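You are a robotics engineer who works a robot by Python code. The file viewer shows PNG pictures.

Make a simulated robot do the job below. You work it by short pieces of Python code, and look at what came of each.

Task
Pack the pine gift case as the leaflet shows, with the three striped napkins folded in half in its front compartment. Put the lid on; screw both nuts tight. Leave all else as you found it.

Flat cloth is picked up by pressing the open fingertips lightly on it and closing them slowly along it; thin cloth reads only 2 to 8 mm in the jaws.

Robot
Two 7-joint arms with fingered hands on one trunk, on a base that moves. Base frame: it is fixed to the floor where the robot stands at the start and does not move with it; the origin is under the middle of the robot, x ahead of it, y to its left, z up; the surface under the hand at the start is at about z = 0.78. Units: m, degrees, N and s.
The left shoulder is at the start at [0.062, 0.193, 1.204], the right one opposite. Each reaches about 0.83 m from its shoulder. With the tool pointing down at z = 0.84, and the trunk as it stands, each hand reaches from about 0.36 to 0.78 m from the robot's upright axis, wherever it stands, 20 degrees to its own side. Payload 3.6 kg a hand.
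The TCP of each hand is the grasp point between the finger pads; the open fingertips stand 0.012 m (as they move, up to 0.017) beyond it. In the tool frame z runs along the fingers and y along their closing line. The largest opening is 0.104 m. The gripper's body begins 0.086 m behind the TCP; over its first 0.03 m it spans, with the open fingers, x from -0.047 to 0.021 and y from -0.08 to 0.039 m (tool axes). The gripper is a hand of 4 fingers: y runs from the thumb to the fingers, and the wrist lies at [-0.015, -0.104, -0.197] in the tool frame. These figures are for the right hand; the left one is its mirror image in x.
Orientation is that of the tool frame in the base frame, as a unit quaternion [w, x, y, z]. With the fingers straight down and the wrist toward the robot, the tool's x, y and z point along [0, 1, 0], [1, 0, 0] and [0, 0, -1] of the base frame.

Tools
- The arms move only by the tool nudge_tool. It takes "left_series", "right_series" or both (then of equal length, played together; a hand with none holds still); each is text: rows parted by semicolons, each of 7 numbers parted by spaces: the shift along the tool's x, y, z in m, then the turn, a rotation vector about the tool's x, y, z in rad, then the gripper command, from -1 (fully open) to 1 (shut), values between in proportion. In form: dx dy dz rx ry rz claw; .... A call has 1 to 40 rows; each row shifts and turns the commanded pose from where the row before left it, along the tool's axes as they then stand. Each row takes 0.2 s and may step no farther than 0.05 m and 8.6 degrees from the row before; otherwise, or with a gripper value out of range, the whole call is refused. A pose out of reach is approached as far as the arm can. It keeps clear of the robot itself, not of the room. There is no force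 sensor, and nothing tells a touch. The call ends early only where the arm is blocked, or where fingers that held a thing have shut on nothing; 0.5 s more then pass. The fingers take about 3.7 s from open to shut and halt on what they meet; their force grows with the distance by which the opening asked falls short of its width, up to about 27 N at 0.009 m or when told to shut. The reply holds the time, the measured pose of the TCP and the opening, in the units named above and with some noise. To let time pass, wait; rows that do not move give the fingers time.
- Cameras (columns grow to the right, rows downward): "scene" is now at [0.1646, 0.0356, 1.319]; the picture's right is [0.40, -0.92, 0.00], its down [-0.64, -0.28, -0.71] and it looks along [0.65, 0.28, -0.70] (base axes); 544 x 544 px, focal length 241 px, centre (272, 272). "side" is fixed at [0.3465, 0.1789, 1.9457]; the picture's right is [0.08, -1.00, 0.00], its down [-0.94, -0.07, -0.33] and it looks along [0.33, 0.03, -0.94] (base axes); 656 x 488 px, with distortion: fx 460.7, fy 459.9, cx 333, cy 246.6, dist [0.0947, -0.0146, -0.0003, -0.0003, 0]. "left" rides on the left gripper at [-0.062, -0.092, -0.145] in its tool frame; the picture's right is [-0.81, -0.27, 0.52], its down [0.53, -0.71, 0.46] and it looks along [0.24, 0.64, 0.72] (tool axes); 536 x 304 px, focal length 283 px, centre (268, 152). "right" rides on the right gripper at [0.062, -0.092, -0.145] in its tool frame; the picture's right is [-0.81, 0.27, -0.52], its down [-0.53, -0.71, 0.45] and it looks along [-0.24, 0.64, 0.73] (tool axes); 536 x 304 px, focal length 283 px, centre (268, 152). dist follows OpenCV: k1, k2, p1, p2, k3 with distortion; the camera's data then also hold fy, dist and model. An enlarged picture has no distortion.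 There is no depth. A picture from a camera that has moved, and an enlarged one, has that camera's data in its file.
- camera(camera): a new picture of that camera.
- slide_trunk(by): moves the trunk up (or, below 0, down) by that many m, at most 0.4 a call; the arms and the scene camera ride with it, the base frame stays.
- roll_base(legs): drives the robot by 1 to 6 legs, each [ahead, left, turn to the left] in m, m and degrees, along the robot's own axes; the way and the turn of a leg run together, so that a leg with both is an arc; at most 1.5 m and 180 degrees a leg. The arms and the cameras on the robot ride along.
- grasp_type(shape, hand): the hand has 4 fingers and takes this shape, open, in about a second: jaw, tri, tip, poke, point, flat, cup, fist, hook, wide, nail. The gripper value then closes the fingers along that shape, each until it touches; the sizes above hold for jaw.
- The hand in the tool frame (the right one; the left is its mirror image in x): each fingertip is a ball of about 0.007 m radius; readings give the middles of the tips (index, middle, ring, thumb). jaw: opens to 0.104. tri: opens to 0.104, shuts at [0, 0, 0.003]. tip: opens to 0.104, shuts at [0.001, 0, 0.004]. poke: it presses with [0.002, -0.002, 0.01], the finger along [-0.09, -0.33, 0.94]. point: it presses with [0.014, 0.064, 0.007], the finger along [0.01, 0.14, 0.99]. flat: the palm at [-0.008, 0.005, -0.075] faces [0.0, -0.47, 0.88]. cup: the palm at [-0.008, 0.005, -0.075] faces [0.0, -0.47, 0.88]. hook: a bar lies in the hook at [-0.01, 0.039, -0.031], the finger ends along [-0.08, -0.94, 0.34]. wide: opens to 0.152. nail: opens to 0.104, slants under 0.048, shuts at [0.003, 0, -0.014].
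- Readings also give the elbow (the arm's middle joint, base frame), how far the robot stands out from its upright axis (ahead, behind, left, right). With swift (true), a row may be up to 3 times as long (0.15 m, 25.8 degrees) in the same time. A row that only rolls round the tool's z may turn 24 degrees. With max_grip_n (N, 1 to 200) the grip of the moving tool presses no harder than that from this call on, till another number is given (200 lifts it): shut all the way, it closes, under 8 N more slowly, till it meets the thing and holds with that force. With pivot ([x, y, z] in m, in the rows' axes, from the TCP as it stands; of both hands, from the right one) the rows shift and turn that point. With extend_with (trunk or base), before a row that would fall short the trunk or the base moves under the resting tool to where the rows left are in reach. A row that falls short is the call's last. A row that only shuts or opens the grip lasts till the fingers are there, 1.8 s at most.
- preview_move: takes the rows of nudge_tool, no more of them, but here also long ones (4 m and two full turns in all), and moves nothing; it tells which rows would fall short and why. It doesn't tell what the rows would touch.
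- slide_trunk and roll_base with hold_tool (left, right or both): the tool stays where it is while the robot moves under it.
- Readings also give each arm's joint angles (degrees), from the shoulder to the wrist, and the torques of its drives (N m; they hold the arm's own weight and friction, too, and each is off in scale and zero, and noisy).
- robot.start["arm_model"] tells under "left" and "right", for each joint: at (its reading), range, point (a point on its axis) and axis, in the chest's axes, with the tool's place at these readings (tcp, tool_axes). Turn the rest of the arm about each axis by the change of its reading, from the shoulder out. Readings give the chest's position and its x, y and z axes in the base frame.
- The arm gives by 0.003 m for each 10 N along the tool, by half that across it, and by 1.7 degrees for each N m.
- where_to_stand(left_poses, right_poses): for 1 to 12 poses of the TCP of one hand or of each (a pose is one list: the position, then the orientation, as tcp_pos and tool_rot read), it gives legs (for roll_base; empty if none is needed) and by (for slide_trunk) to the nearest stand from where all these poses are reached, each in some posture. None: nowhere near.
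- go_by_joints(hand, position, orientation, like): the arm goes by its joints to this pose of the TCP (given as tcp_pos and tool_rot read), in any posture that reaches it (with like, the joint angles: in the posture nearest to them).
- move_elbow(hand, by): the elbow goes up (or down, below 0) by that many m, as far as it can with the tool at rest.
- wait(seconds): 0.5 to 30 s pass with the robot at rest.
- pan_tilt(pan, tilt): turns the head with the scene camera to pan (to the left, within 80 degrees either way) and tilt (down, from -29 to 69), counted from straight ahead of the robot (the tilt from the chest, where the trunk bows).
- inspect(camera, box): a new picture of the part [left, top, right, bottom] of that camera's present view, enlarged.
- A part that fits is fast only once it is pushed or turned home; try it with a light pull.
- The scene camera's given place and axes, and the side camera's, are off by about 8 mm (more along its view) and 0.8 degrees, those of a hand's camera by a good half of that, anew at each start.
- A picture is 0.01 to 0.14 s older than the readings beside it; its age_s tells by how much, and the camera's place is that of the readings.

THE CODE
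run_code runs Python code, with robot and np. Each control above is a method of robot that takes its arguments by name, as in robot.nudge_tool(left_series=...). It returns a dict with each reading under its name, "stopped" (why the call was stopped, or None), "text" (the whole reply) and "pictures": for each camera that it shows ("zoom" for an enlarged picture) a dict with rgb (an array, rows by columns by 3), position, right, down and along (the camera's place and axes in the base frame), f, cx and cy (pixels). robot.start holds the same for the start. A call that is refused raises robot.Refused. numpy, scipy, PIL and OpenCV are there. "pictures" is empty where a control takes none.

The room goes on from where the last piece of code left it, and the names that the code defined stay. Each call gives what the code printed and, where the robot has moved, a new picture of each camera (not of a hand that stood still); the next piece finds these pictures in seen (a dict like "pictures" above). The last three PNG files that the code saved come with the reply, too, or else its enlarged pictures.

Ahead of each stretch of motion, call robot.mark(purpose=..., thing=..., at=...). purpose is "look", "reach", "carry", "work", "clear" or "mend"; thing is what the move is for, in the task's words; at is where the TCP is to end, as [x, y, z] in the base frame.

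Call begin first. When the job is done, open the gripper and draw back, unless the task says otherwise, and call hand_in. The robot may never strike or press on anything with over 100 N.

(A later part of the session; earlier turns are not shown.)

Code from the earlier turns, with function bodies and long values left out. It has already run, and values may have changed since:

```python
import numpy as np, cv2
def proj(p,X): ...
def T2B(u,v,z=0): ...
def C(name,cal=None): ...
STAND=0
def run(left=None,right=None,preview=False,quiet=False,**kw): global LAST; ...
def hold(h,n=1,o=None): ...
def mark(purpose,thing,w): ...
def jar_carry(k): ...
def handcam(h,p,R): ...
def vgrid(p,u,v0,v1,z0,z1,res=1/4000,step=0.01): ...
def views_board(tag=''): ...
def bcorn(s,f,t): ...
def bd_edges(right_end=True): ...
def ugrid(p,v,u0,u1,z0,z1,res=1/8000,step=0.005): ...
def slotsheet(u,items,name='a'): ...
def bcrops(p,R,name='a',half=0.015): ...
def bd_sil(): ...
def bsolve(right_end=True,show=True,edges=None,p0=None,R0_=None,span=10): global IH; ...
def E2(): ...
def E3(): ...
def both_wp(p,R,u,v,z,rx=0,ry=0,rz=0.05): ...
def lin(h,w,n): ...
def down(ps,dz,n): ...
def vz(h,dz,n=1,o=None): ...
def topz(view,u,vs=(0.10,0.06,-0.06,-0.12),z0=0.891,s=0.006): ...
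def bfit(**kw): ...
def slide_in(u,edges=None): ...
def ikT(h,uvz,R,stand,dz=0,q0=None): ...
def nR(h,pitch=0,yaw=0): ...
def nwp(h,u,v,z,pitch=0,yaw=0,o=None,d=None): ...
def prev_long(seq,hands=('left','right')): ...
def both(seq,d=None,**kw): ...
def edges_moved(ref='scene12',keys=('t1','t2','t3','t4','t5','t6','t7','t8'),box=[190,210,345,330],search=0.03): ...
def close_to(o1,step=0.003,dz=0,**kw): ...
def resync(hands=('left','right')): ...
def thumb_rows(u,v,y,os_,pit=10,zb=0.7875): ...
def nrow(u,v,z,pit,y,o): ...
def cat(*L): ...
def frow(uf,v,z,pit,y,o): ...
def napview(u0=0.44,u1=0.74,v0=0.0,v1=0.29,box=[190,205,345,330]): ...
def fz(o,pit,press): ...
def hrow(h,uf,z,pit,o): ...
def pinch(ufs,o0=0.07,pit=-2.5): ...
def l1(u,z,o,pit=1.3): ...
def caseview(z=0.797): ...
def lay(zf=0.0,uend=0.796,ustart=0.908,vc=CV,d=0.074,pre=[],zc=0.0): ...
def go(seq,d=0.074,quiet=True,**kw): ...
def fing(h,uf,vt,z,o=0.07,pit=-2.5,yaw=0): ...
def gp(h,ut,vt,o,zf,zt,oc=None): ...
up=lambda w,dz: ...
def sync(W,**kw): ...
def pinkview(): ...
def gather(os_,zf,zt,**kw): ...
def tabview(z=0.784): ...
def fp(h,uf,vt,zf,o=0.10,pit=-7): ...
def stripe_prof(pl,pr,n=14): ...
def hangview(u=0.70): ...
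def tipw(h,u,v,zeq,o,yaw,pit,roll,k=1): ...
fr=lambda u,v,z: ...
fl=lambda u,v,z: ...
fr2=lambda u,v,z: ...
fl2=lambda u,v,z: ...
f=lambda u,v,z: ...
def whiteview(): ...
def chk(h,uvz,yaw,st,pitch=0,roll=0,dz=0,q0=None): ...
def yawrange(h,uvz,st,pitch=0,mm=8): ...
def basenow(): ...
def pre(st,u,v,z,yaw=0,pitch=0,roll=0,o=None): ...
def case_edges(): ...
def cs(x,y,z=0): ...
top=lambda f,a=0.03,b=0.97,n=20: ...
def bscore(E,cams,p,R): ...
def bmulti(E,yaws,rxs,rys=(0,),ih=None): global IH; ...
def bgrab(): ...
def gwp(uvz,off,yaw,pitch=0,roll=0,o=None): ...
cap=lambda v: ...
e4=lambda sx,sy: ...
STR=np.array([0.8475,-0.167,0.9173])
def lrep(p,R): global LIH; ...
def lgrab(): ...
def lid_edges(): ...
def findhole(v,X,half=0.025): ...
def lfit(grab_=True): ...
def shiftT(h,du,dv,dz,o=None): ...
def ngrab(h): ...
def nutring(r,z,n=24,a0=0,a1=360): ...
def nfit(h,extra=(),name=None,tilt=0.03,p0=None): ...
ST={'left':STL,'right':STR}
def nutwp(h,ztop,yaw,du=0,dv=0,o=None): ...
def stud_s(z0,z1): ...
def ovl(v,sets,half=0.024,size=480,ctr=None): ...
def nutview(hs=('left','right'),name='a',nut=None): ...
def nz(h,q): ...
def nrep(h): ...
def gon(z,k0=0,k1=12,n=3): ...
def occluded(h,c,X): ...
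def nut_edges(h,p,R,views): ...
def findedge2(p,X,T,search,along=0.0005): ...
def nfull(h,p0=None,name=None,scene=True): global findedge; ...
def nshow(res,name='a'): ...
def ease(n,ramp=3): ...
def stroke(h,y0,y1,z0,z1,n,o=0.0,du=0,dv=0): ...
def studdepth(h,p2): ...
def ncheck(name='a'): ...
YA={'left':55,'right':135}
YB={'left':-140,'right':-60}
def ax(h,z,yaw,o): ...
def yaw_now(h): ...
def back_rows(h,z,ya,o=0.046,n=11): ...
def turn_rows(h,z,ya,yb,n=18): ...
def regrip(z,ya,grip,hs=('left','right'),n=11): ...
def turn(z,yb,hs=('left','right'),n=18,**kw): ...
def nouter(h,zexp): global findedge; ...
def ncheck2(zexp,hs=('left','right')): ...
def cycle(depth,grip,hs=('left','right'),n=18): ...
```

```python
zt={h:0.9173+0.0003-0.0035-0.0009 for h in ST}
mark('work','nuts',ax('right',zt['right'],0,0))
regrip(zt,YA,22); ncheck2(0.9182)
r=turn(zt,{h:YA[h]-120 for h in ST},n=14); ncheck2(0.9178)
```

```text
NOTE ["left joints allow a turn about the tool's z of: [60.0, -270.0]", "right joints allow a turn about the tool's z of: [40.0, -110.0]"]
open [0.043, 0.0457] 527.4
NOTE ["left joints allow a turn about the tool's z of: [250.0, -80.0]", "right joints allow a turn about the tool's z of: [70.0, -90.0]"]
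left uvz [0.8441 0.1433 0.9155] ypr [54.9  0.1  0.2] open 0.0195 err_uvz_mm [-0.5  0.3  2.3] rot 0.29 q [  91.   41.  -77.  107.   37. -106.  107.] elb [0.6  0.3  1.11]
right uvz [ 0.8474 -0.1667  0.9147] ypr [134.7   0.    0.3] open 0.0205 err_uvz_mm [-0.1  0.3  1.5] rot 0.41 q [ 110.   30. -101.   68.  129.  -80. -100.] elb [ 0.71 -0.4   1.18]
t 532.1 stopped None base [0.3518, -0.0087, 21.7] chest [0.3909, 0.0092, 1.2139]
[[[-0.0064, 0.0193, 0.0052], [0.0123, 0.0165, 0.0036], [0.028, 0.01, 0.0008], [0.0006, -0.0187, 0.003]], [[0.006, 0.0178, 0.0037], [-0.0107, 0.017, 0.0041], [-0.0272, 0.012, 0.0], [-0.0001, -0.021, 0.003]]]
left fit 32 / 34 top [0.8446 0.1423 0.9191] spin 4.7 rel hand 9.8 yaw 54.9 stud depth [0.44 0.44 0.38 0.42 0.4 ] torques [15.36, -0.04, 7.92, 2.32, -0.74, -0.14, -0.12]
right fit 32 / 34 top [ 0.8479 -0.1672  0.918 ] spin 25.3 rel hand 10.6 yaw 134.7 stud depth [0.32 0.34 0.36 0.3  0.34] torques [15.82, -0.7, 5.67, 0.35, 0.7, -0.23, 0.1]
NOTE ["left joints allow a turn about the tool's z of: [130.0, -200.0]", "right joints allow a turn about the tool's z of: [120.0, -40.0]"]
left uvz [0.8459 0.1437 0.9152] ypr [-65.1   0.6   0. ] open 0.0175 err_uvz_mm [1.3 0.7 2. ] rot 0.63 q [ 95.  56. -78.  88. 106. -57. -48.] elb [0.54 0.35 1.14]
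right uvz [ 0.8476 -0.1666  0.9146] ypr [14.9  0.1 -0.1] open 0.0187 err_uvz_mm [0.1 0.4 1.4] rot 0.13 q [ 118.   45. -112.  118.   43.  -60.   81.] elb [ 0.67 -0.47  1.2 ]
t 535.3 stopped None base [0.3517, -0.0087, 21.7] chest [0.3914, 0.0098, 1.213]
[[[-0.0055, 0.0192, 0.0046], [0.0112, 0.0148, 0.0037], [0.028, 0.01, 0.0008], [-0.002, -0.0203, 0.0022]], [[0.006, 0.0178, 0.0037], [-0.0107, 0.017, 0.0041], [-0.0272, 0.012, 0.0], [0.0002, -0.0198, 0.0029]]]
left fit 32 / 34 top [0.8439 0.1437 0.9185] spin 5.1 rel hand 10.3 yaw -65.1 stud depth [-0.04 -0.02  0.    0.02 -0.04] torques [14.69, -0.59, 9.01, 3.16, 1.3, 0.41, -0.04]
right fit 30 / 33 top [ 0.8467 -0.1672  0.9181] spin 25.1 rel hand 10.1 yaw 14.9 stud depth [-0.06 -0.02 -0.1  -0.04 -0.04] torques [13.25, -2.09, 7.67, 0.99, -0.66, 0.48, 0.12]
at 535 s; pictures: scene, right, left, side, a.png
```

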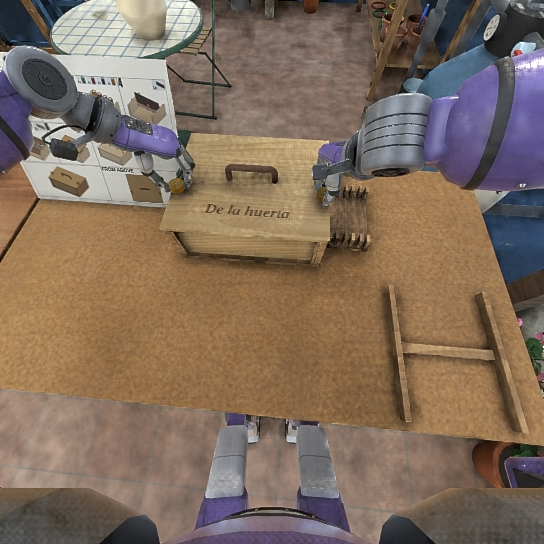

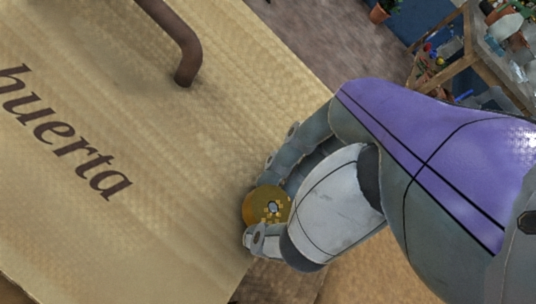

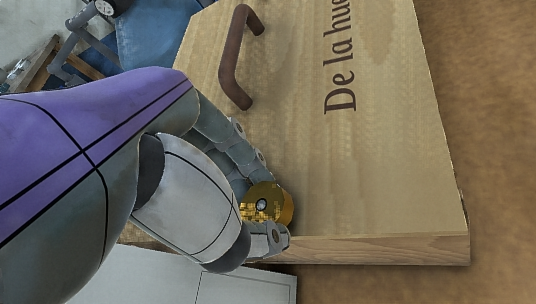

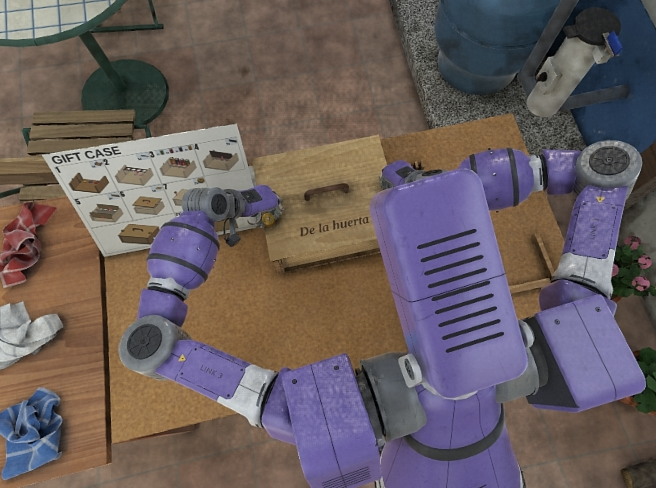

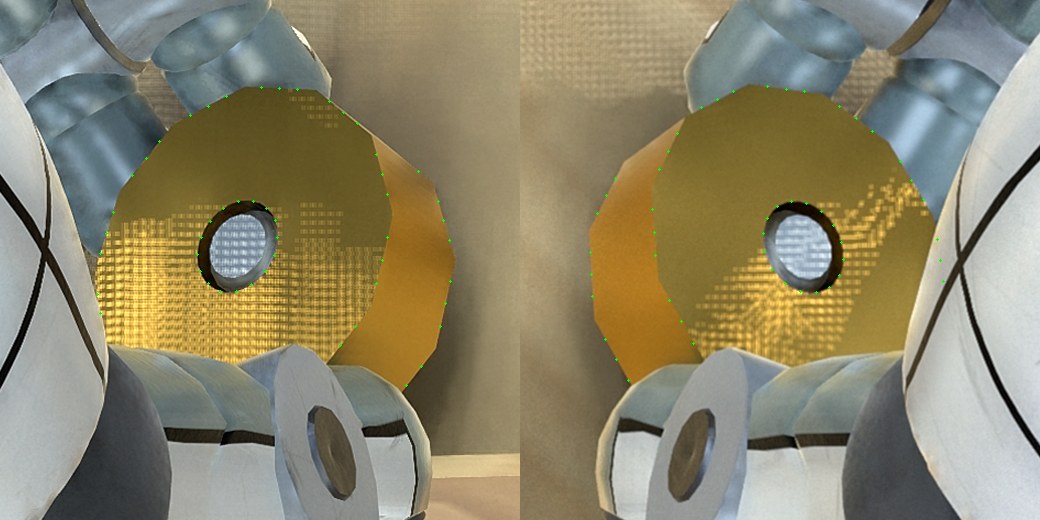

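```python
r=turn(zt,{h:YA[h]-160 for h in ST},n=7); ncheck2(0.9178)
```

```text
NOTE ["left joints allow a turn about the tool's z of: [90.0, -240.0]", "right joints allow a turn about the tool's z of: [80.0, -80.0]"]
left uvz [0.8451 0.1434 0.9148] ypr [-105.2    0.2    0.3] open 0.0185 err_uvz_mm [0.5 0.4 1.6] rot 0.48 q [ 98.  42. -76.  65. 115. -86. -91.] elb [0.6  0.3  1.14]
right uvz [ 0.848  -0.1665  0.9144] ypr [-25.    0.2   0.1] open 0.0187 err_uvz_mm [0.5 0.5 1.2] rot 0.26 q [ 113.   33. -105.  114.   48.  -91.  116.] elb [ 0.7  -0.41  1.19]
t 537.6 stopped None base [0.3517, -0.0087, 21.7] chest [0.3916, 0.0096, 1.2126]
[[[-0.0055, 0.0192, 0.0046], [0.0124, 0.0153, 0.003], [0.028, 0.01, 0.0008], [0.0004, -0.0186, 0.003]], [[0.006, 0.0178, 0.0037], [-0.0107, 0.017, 0.0041], [-0.0272, 0.012, 0.0], [-0.0003, -0.0202, 0.0029]]]
left fit 32 / 34 top [0.8441 0.144  0.9188] spin 24.9 rel hand 10.1 yaw -105.2 stud depth [-0.12 -0.18 -0.18 -0.12 -0.16] torques [16.82, 0.11, 7.15, 2.53, 1.06, -0.59, -0.06]
right fit 31 / 33 top [ 0.8471 -0.1672  0.9175] spin 17.1 rel hand 12.1 yaw -25.0 stud depth [-0.24 -0.18 -0.18 -0.22 -0.14] torques [15.14, -0.29, 6.95, 0.65, -1.14, -0.33, 0.13]
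at 538 s; pictures: scene, right, left, side, a.png
```

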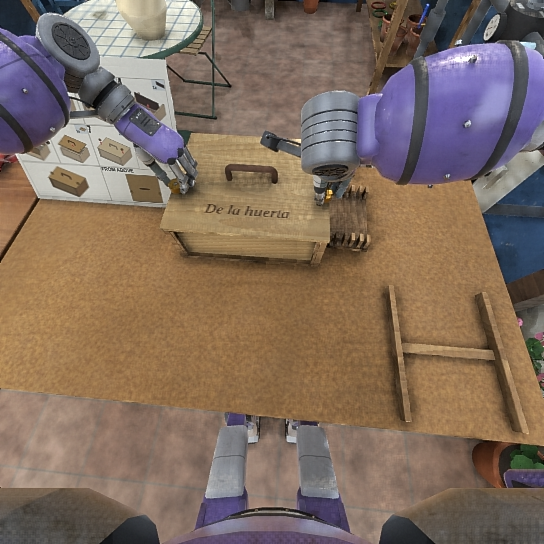

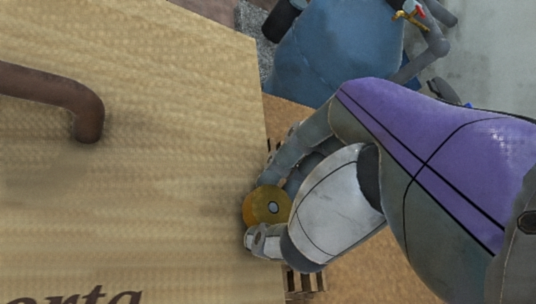

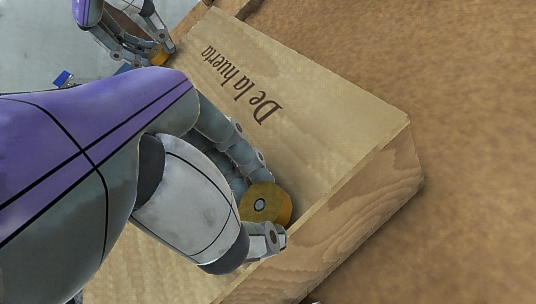

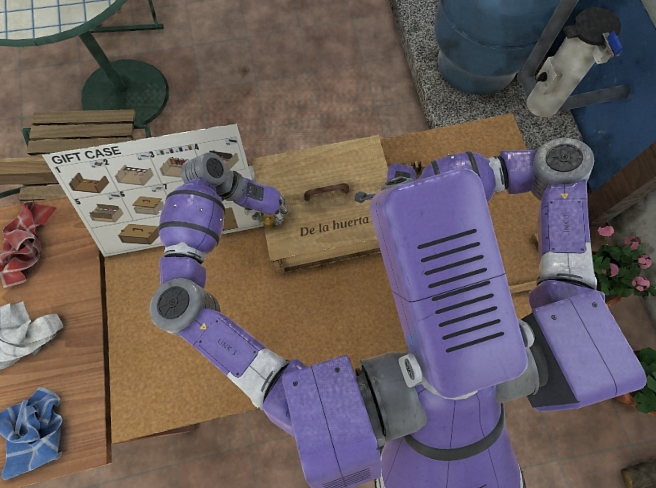

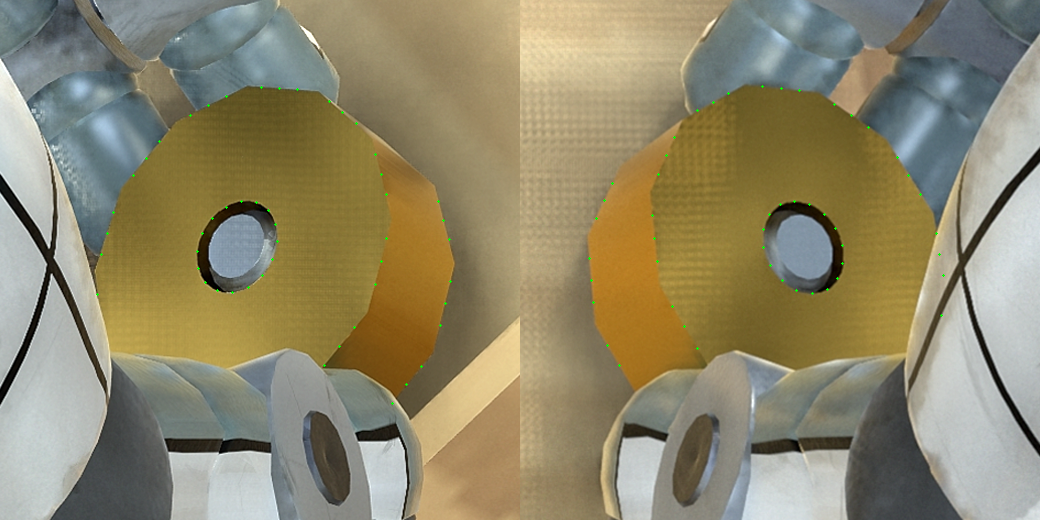

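```python
r=turn(zt,YB,n=6); ncheck2(0.9176)
# the left camera looks across at the right nut's underside
c=robot.inspect(camera='left',box=[0,0,536,304])['pictures']['zoom']; c['cam']='left'; c['stand']=STAND; print(proj(C(c),T2B(STR[0],STR[1],0.905)))
```

```text
NOTE ["left joints allow a turn about the tool's z of: [60.0, -270.0]", "right joints allow a turn about the tool's z of: [40.0, -110.0]"]
left uvz [0.8456 0.1427 0.9147] ypr [-139.9    0.4    0.4] open 0.0182 err_uvz_mm [ 1.  -0.3  1.5] rot 0.53 q [ 102.   28.  -81.   46.  111. -106. -124.] elb [0.65 0.24 1.15]
right uvz [ 0.8482 -0.1668  0.9142] ypr [-60.2   0.3   0. ] open 0.019 err_uvz_mm [0.7 0.2 1. ] rot 0.32 q [ 112.   22. -104.   99.   63. -106.  143.] elb [ 0.72 -0.36  1.18]
t 539.2 stopped None base [0.3518, -0.0087, 21.7] chest [0.3917, 0.0092, 1.2139]
[[[-0.0055, 0.0192, 0.0046], [0.0124, 0.0153, 0.003], [0.028, 0.01, 0.0008], [-0.0008, -0.0191, 0.0024]], [[0.0076, 0.0177, 0.0045], [-0.0117, 0.0173, 0.004], [-0.0272, 0.012, 0.0], [-0.0009, -0.0204, 0.0022]]]
left fit 32 / 33 top [0.8447 0.1442 0.9183] spin 23.8 rel hand 13.6 yaw -139.9 stud depth [-0.24 -0.22 -0.2  -0.24 -0.18] torques [18.47, 0.3, 5.0, 1.33, 0.21, -1.41, -0.11]
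right fit 31 / 34 top [ 0.8472 -0.1664  0.9177] spin 15.4 rel hand 15.6 yaw -60.2 stud depth [-0.26 -0.28 -0.26 -0.28 -0.34] torques [15.36, -0.08, 6.33, 0.48, -0.34, -1.29, 0.15]
[[ 79.2526 170.0201]]
at 539 s; pictures: scene, right, left, side, a.png
```

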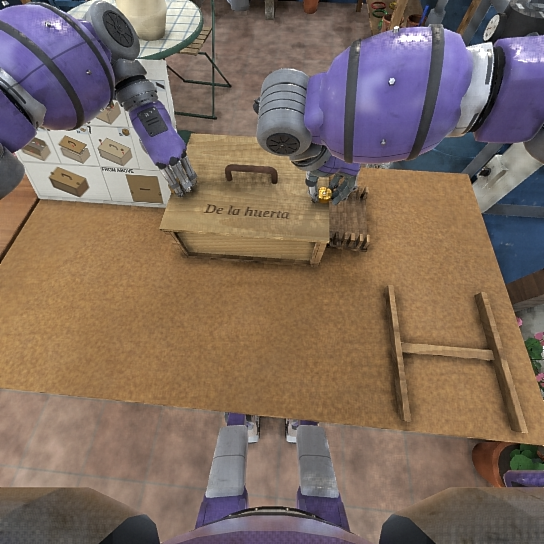

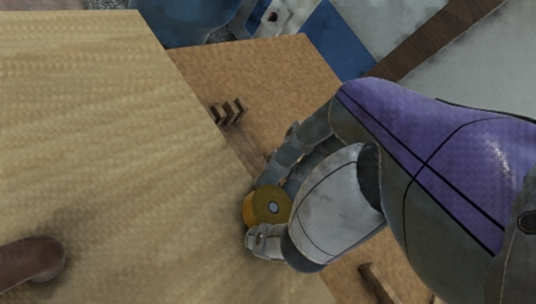

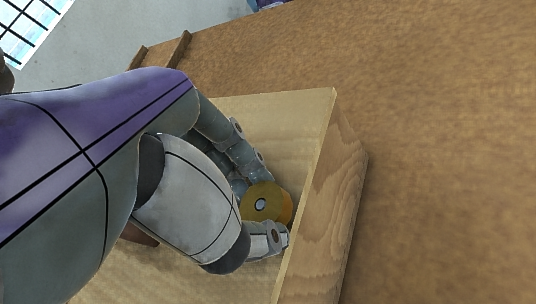

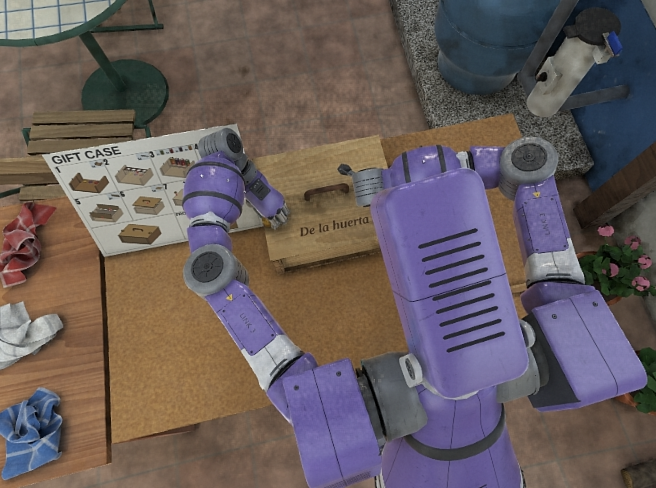

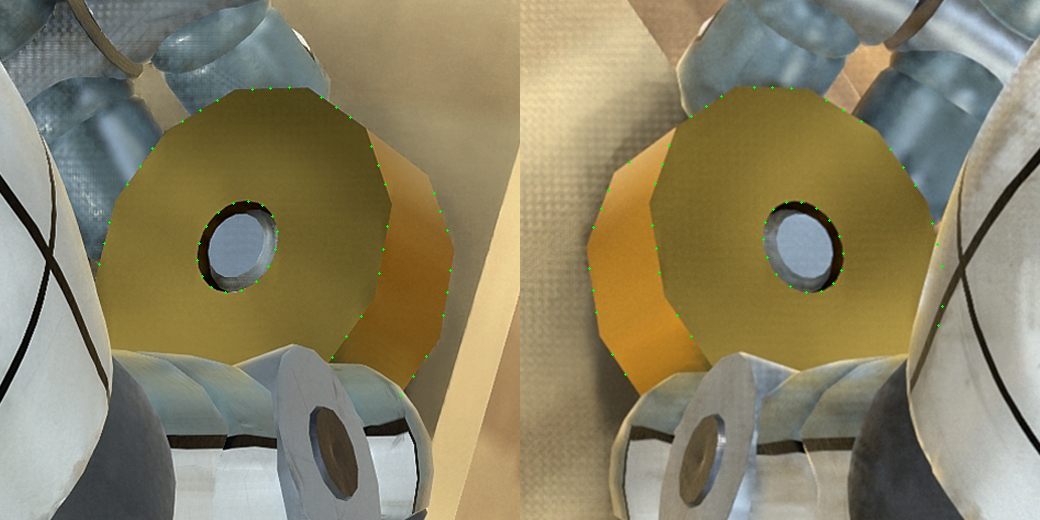

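```python
zt={h:0.9128 for h in ST}
YC={'left':-5,'right':75}
mark('work','nuts',ax('right',zt['right'],0,0))
regrip(zt,YC,27,n=8); ncheck2(0.9176)
r=turn(zt,{h:YC[h]-25 for h in ST},n=6); ncheck2(0.9176)
```

```text
NOTE ["left joints allow a turn about the tool's z of: [60.0, -270.0]", "right joints allow a turn about the tool's z of: [40.0, -110.0]"]
open [0.0462, 0.0442] 541.3
NOTE ["left joints allow a turn about the tool's z of: [190.0, -140.0]", "right joints allow a turn about the tool's z of: [10.0, -150.0]"]
left uvz [0.8436 0.1429 0.9145] ypr [-5.2 -0.  -0.2] open 0.0208 err_uvz_mm [-1.  -0.1  1.7] rot 0.27 q [ 93.  59. -80. 113.  48. -60.  51.] elb [0.53 0.36 1.14]
right uvz [ 0.8476 -0.1663  0.9141] ypr [74.6  0.3  0.1] open 0.0195 err_uvz_mm [0.1 0.7 1.3] rot 0.51 q [ 123.   47. -118.  100.  112.  -33.  -31.] elb [ 0.66 -0.48  1.22]
t 545.5 stopped None base [0.3517, -0.0087, 21.7] chest [0.3911, 0.0093, 1.2122]
[[[-0.0066, 0.0193, 0.0039], [0.0119, 0.018, 0.0037], [0.028, 0.0132, -0.0001], [-0.0005, -0.0179, 0.0028]], [[0.0055, 0.0181, 0.0036], [-0.0105, 0.0173, 0.0041], [-0.0272, 0.0112, -0.0007], [0.0009, -0.0201, 0.0031]]]
left fit 29 / 33 top [0.844  0.1431 0.9177] spin 23.0 rel hand 28.3 yaw -5.2 stud depth [-0.22 -0.24 -0.3  -0.34 -0.32] torques [14.18, 1.69, 9.28, 1.63, -0.9, 0.71, -0.05]
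right fit 28 / 31 top [ 0.8473 -0.1677  0.9177] spin 16.6 rel hand 1.9 yaw 74.6 stud depth [-0.3  -0.32 -0.26 -0.24 -0.28] torques [14.2, -2.01, 6.76, 0.23, 0.31, 0.6, 0.09]
NOTE ["left joints allow a turn about the tool's z of: [170.0, -160.0]", "right joints allow a turn about the tool's z of: [150.0, 0.0]"]
left uvz [0.8441 0.1445 0.9146] ypr [-29.8  -0.2  -0. ] open 0.0195 err_uvz_mm [-0.5  1.5  1.8] rot 0.24 q [ 94.  61. -81. 105.  71. -48.  12.] elb [0.52 0.36 1.15]
right uvz [ 0.8472 -0.1661  0.9141] ypr [50.   0.1  0.1] open 0.0173 err_uvz_mm [-0.3  0.9  1.3] rot 0.17 q [ 125.   48. -122.  110.   69.  -31.   30.] elb [ 0.66 -0.48  1.23]
t 547.2 stopped None base [0.3517, -0.0087, 21.7] chest [0.3909, 0.0094, 1.2135]
[[[-0.0054, 0.0189, 0.0044], [0.0115, 0.0157, 0.004], [0.028, 0.0132, -0.0001], [-0.0059, -0.0181, 0.0035]], [[0.0041, 0.0167, 0.004], [-0.0115, 0.0161, 0.003], [-0.0272, 0.0112, -0.0007], [-0.0048, -0.0186, 0.0014]]]
left fit 25 / 26 top [0.8439 0.1432 0.9179] spin 20.2 rel hand 20.0 yaw -29.8 stud depth [-0.32 -0.26 -0.28 -0.32 -0.28] torques [15.12, 0.24, 9.85, 2.54, -0.04, 1.22, -0.19]
right fit 31 / 35 top [ 0.8468 -0.1678  0.9181] spin 9.6 rel hand 19.6 yaw 50.0 stud depth [-0.08 -0.12 -0.16 -0.3  -0.32] torques [14.07, -0.88, 7.31, -1.09, -0.27, 0.8, 0.15]
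at 547 s; pictures: scene, right, left, side, a.png
```

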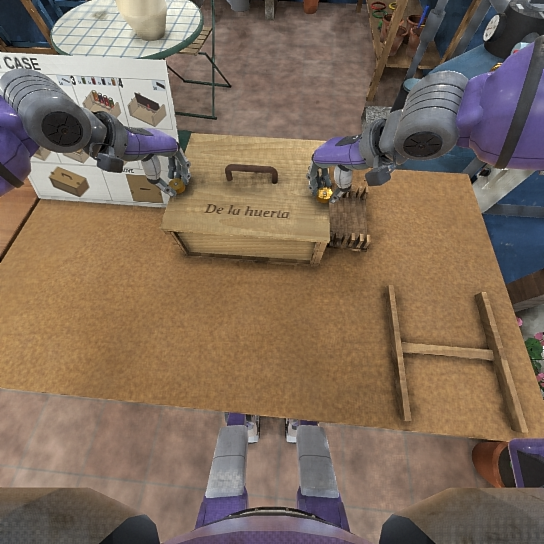

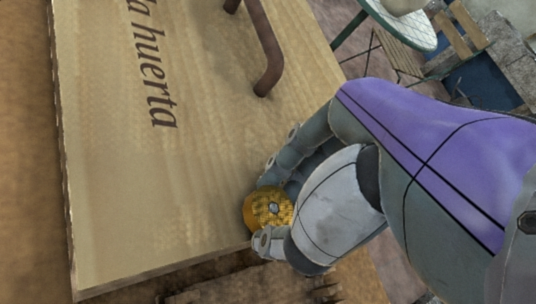

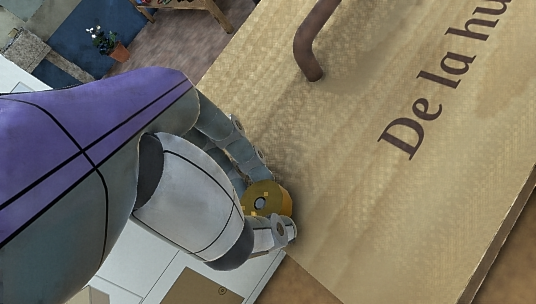

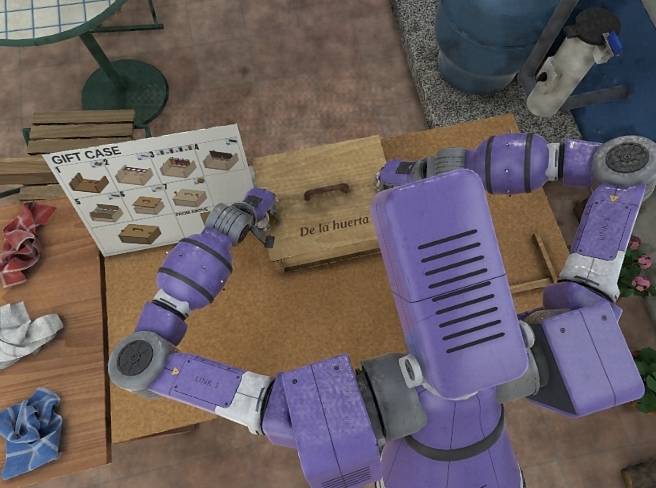

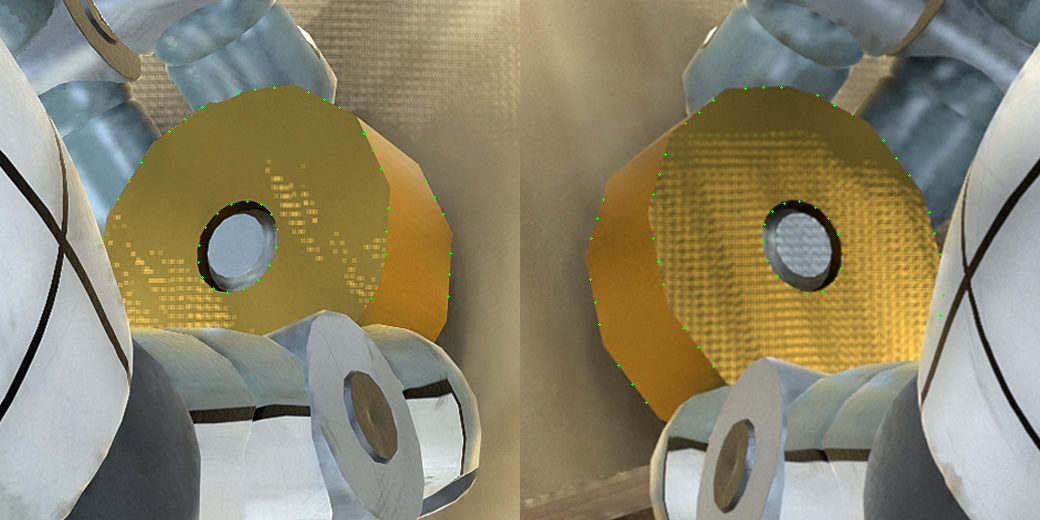

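```python
r=turn(zt,{h:YC[h]-45 for h in ST},n=6); ncheck2(0.9176)
```

```text
NOTE ["left joints allow a turn about the tool's z of: [150.0, -180.0]", "right joints allow a turn about the tool's z of: [130.0, -20.0]"]
left uvz [0.8437 0.1436 0.9145] ypr [-49.5  -0.1  -0.1] open 0.0195 err_uvz_mm [-0.9  0.6  1.7] rot 0.49 q [ 96.  59. -81.  97.  94. -49. -24.] elb [0.53 0.36 1.15]
right uvz [ 0.848  -0.167   0.9141] ypr [30.7  0.5  0.1] open 0.017 err_uvz_mm [ 0.5 -0.   1.3] rot 0.83 q [ 120.   48. -114.  116.   49.  -46.   62.] elb [ 0.66 -0.48  1.21]
t 548.8 stopped None base [0.3517, -0.0087, 21.7] chest [0.391, 0.0091, 1.2127]
[[[-0.0054, 0.0189, 0.0044], [0.0115, 0.0157, 0.004], [0.028, 0.0132, -0.0001], [-0.0059, -0.0181, 0.0035]], [[0.0067, 0.0175, 0.0037], [-0.0112, 0.0163, 0.0034], [-0.0272, 0.0112, -0.0007], [-0.0042, -0.0183, 0.0025]]]
left fit 23 / 27 top [0.8441 0.1435 0.9177] spin 5.4 rel hand 24.9 yaw -49.5 stud depth [-0.28 -0.26 -0.26 -0.3  -0.28] torques [15.11, 0.37, 10.1, 0.96, -0.15, 1.22, -0.57]
right fit 33 / 37 top [ 0.8471 -0.1676  0.9173] spin 24.8 rel hand 24.1 yaw 30.7 stud depth [-0.3  -0.38 -0.36 -0.36 -0.44] torques [12.54, -1.93, 6.72, 0.84, -0.04, 0.58, 0.37]
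at 549 s; pictures: scene, right, left, side, a.png
```

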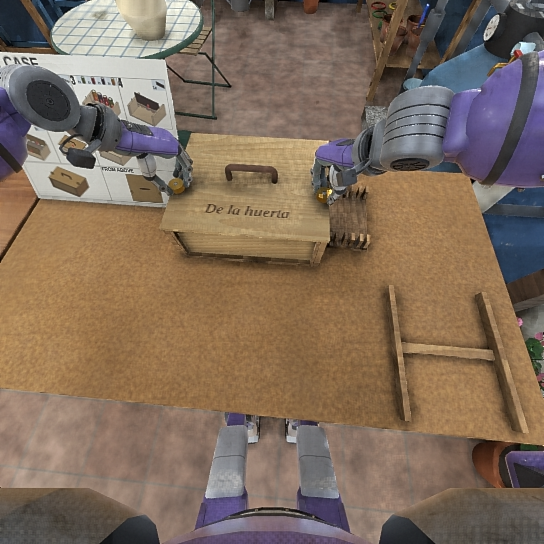

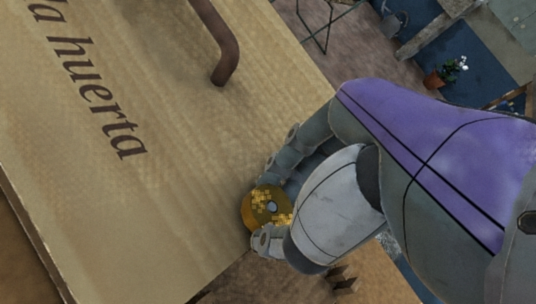

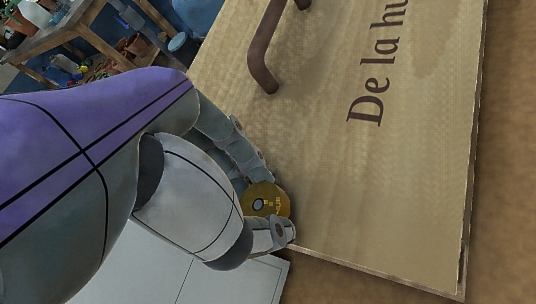

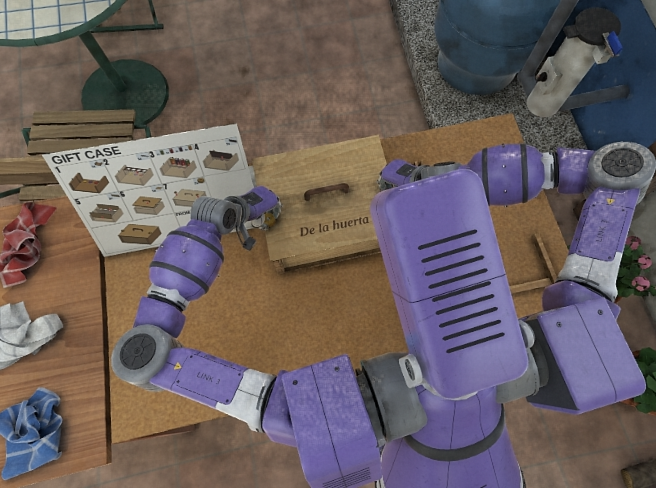

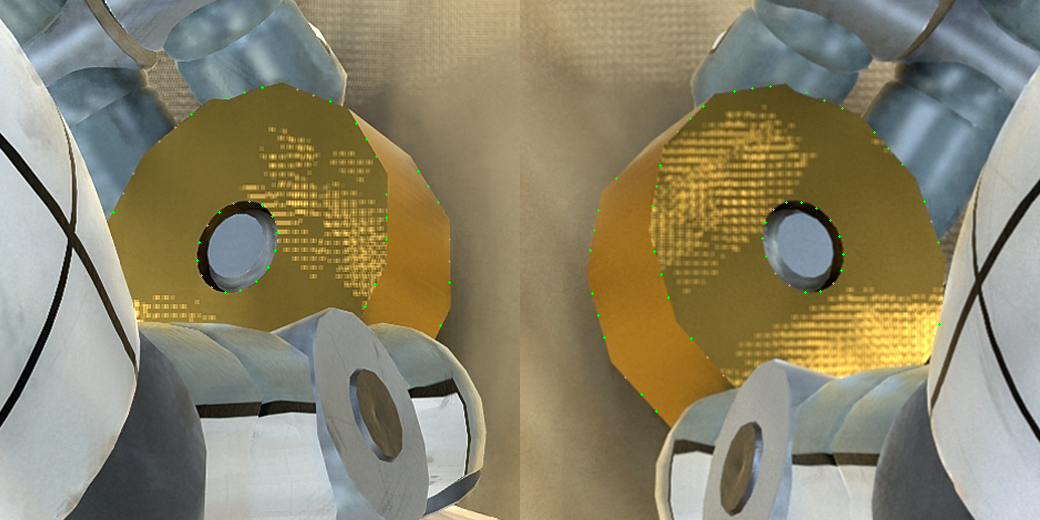

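```python
r=turn(zt,{h:YC[h]-69 for h in ST},n=7); ncheck2(0.9176)
```

```text
NOTE ["left joints allow a turn about the tool's z of: [120.0, -200.0]", "right joints allow a turn about the tool's z of: [110.0, -50.0]"]
left uvz [0.845  0.1438 0.9145] ypr [-73.    0.2  -0.1] open 0.0192 err_uvz_mm [0.4 0.8 1.7] rot 0.99 q [ 94.  53. -76.  84. 109. -63. -57.] elb [0.55 0.34 1.14]
right uvz [ 0.8483 -0.1668  0.914 ] ypr [ 6.9  0.3 -0.2] open 0.0168 err_uvz_mm [0.8 0.2 1.2] rot 0.98 q [ 118.   42. -112.  118.   42.  -67.   90.] elb [ 0.68 -0.46  1.2 ]
t 550.5 stopped None base [0.3518, -0.0087, 21.7] chest [0.3913, 0.0092, 1.2131]
[[[-0.0041, 0.0189, 0.0039], [0.012, 0.0148, 0.0031], [0.028, 0.0132, -0.0001], [-0.0108, -0.0166, 0.0029]], [[0.0064, 0.0176, 0.004], [-0.0118, 0.0169, 0.0035], [-0.0272, 0.0112, -0.0007], [-0.0061, -0.0194, 0.0021]]]
left fit 20 / 20 top [0.8442 0.1435 0.9178] spin 27.1 rel hand 10.1 yaw -73.0 stud depth [-0.32 -0.28 -0.32 -0.4  -0.34] torques [15.88, 0.24, 8.96, 2.71, 0.55, 0.33, -0.61]
right fit 31 / 39 top [ 0.8463 -0.1671  0.9181] spin 15.0 rel hand 8.1 yaw 6.9 stud depth [-0.14 -0.22 -0.22 -0.28 -0.36] torques [12.63, -2.09, 7.19, 1.33, -0.5, 0.33, 0.62]
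at 550 s; pictures: scene, right, left, side, a.png
```

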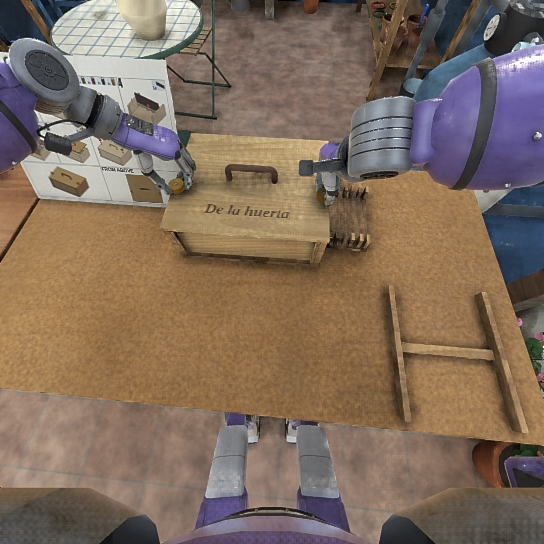

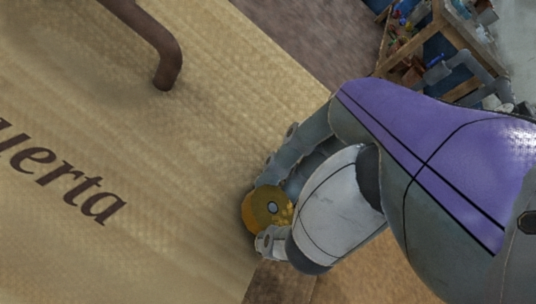

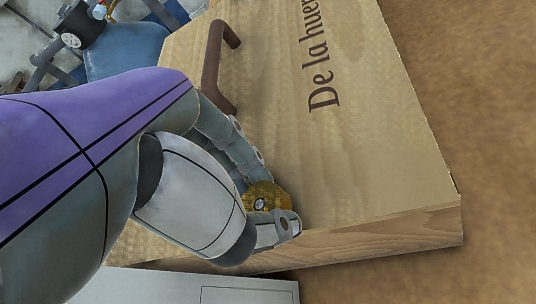

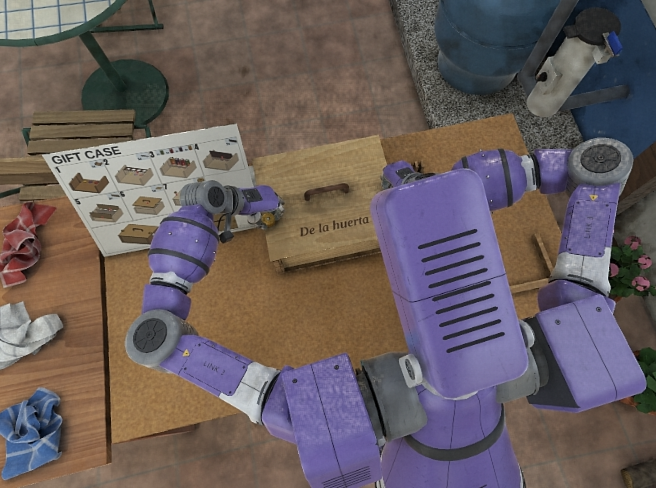

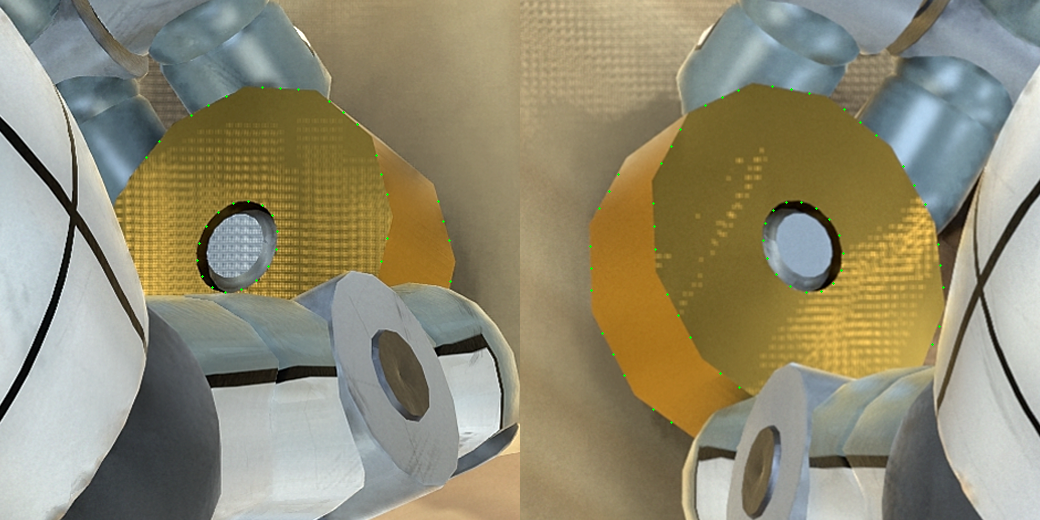

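```python
r=turn(zt,{'left':YC['left']-81,'right':YC['right']-89},n=6); ncheck2(0.9176)
```

```text
NOTE ["left joints allow a turn about the tool's z of: [110.0, -220.0]", "right joints allow a turn about the tool's z of: [90.0, -70.0]"]
left uvz [0.8455 0.1437 0.9142] ypr [-85.1   0.2   0.3] open 0.0195 err_uvz_mm [0.9 0.7 1.4] rot 1.0 q [ 94.  49. -75.  77. 112. -72. -71.] elb [0.57 0.33 1.13]
right uvz [ 0.8473 -0.1727  0.9134] ypr [-13.9   0.1  -0.4] open 0.0152 err_uvz_mm [-0.2 -5.7  0.6] rot 0.42 q [ 115.   37. -109.  116.   45.  -83.  108.] elb [ 0.69 -0.43  1.2 ]
t 552.1 stopped None base [0.3518, -0.0088, 21.7] chest [0.3915, 0.0083, 1.2134]
[[[-0.0036, 0.0199, 0.0041], [0.012, 0.0148, 0.0031], [0.028, 0.0132, -0.0001], [-0.0128, -0.0143, 0.0022]], [[0.0024, 0.0178, 0.0041], [-0.0116, 0.0113, 0.0021], [-0.0272, 0.0112, -0.0007], [-0.007, -0.0155, 0.0012]]]
left fit 16 / 17 top [0.8441 0.1433 0.9175] spin 22.7 rel hand 17.8 yaw -85.1 stud depth [-0.28 -0.32 -0.36 -0.46 -0.52] torques [15.71, -0.99, 8.17, 3.81, 1.32, -0.45, -0.56]
right fit 41 / 42 top [ 0.8465 -0.1669  0.9178] spin 12.4 rel hand 26.3 yaw -13.9 stud depth [-0.28 -0.32 -0.34 -0.32 -0.36] torques [15.0, -5.95, 9.69, 2.52, -1.45, 3.02, 0.8]
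at 552 s; pictures: scene, right, left, side, a.png
```

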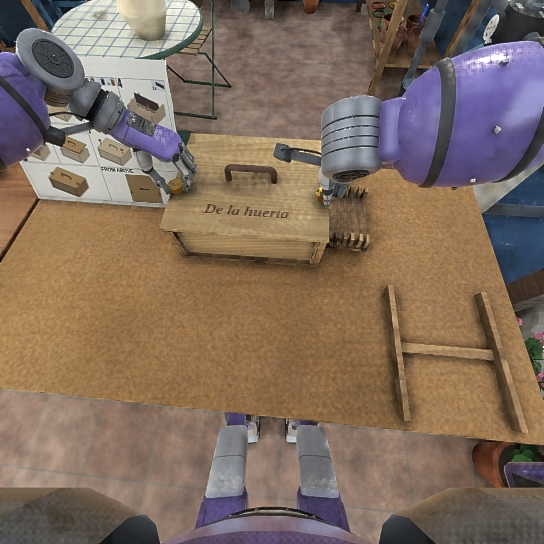

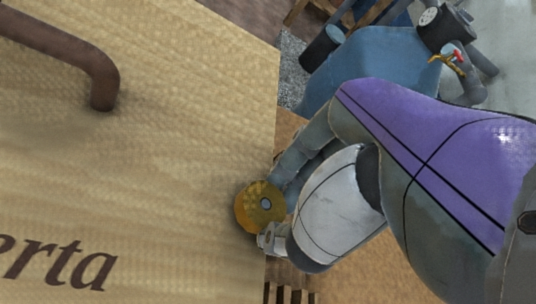

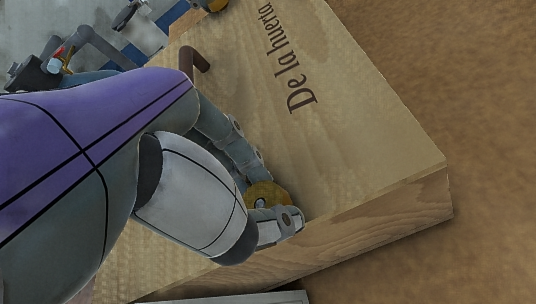

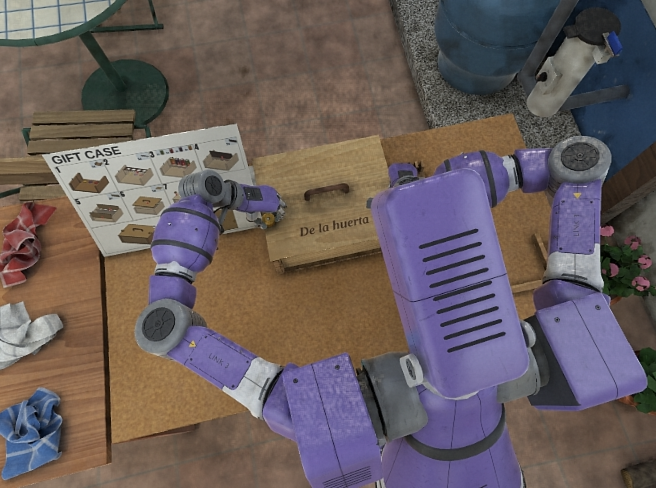

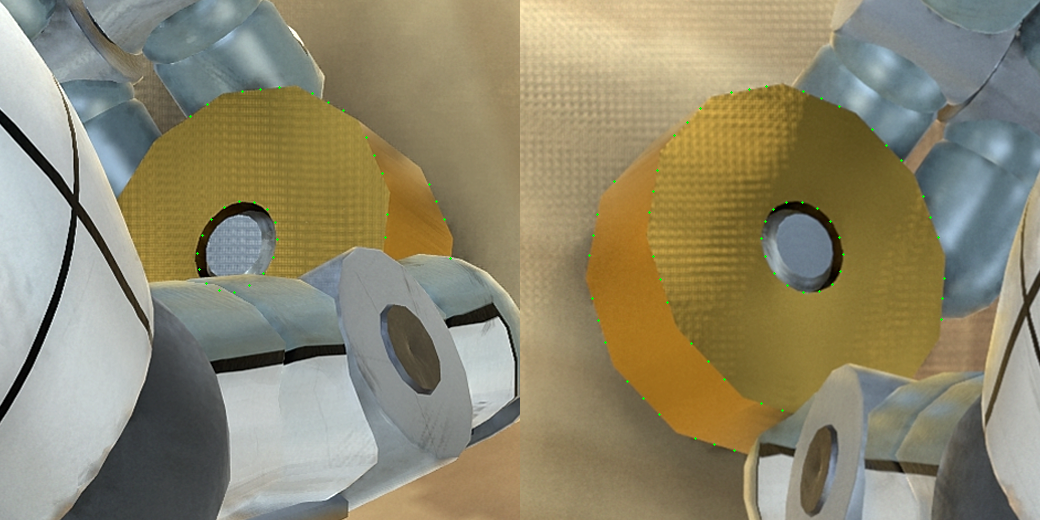

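```python
def axo(h,z,yaw,xo,o,S=None):
    S=ST[h] if S is None else S
    return gwp((S[0],S[1],z),(xo,0,0),yaw,0,0,o)
mark('work','nuts',axo('right',0.9128,0,-0.009,0))
r=run(right=hold('right',1,o=0.046)); assert r['right_opening']>0.04
y0=yaw_now('right'); ys=np.linspace(y0,35,8)[1:]
pth=[axo('right',0.9128,y,-0.009*(i+1)/7,0.046,S=(0.847,-0.167)) for i,y in enumerate(ys)]
r=run(right=pth+[(pth[-1][0],pth[-1][1],0.0)],max_grip_n=27); print(r['right_fingertips']); ncheck2(0.9176,('right',))
pth=[axo('right',0.9128,35-25*t,-0.009,0.0,S=(0.847,-0.167)) for t in ease(7)]
r=run(right=pth); print(r['right_fingertips']); ncheck2(0.9176)
```

```text
NOTE ["right joints allow a turn about the tool's z of: [90.0, -70.0]"]
right uvz [ 0.8474 -0.1663  0.915 ] ypr [-14.2  -0.2   0. ] open 0.0452 err_uvz_mm [-0.1  0.7  2.2] rot 0.28 q [ 115.   36. -109.  116.   46.  -83.  108.] elb [ 0.7  -0.43  1.2 ]
t 553.6 stopped None base [0.3517, -0.0087, 21.7] chest [0.3909, 0.0096, 1.2134]
NOTE ["right joints allow a turn about the tool's z of: [130.0, -20.0]"]
right uvz [ 0.8414 -0.1581  0.9146] ypr [34.7 -0.   0. ] open 0.0213 err_uvz_mm [-0.5  1.5  1.8] rot 0.29 q [ 121.   47. -116.  116.   51.  -44.   59.] elb [ 0.66 -0.48  1.22]
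t 557.5 stopped None base [0.3517, -0.0087, 21.7] chest [0.3907, 0.0097, 1.2136]
[[0.006, 0.0115, 0.0019], [-0.0109, 0.0197, 0.0029], [-0.0264, 0.0117, 0.0009], [0.0017, -0.0165, 0.0022]]
right fit 15 / 18 top [ 0.847  -0.1672  0.9175] spin 13.6 rel hand 8.9 yaw 34.7 stud depth [ 1.78  4.68 -0.16 -0.24 -0.28] torques [12.97, -0.29, 6.37, -0.31, -0.8, -0.14, 0.01]
NOTE ["right joints allow a turn about the tool's z of: [110.0, -40.0]"]
right uvz [ 0.8455 -0.1508  0.9158] ypr [10.8  0.4  0.2] open 0.0065 err_uvz_mm [0.1 7.4 3. ] rot 0.95 q [ 116.   42. -110.  118.   42.  -65.   87.] elb [ 0.68 -0.46  1.2 ]
t 559.4 stopped None base [0.3517, -0.0086, 21.7] chest [0.3906, 0.0107, 1.2137]
[[0.0061, 0.0006, 0.0026], [-0.009, 0.0167, 0.0048], [-0.0278, 0.0157, 0.0011], [0.0029, -0.0068, 0.0006]]
left fit 13 / 14 top [0.8441 0.1429 0.9175] spin 22.6 rel hand 18.0 yaw -85.4 stud depth [-0.32 -0.42 -0.4  -0.44 -0.54] torques [16.58, 1.54, 8.21, 1.45, 0.16, 0.0, -0.56]
right fit 6 / 12 top [ 0.8468 -0.1676  0.9175] spin 14.5 rel hand 3.7 yaw 10.8 stud depth [ 4.2  -1.8  -1.76  2.38  5.66] torques [11.93, 5.04, 2.82, -1.75, -0.18, -3.48, -0.25]
at 559 s; pictures: scene, right, side, a.png
```

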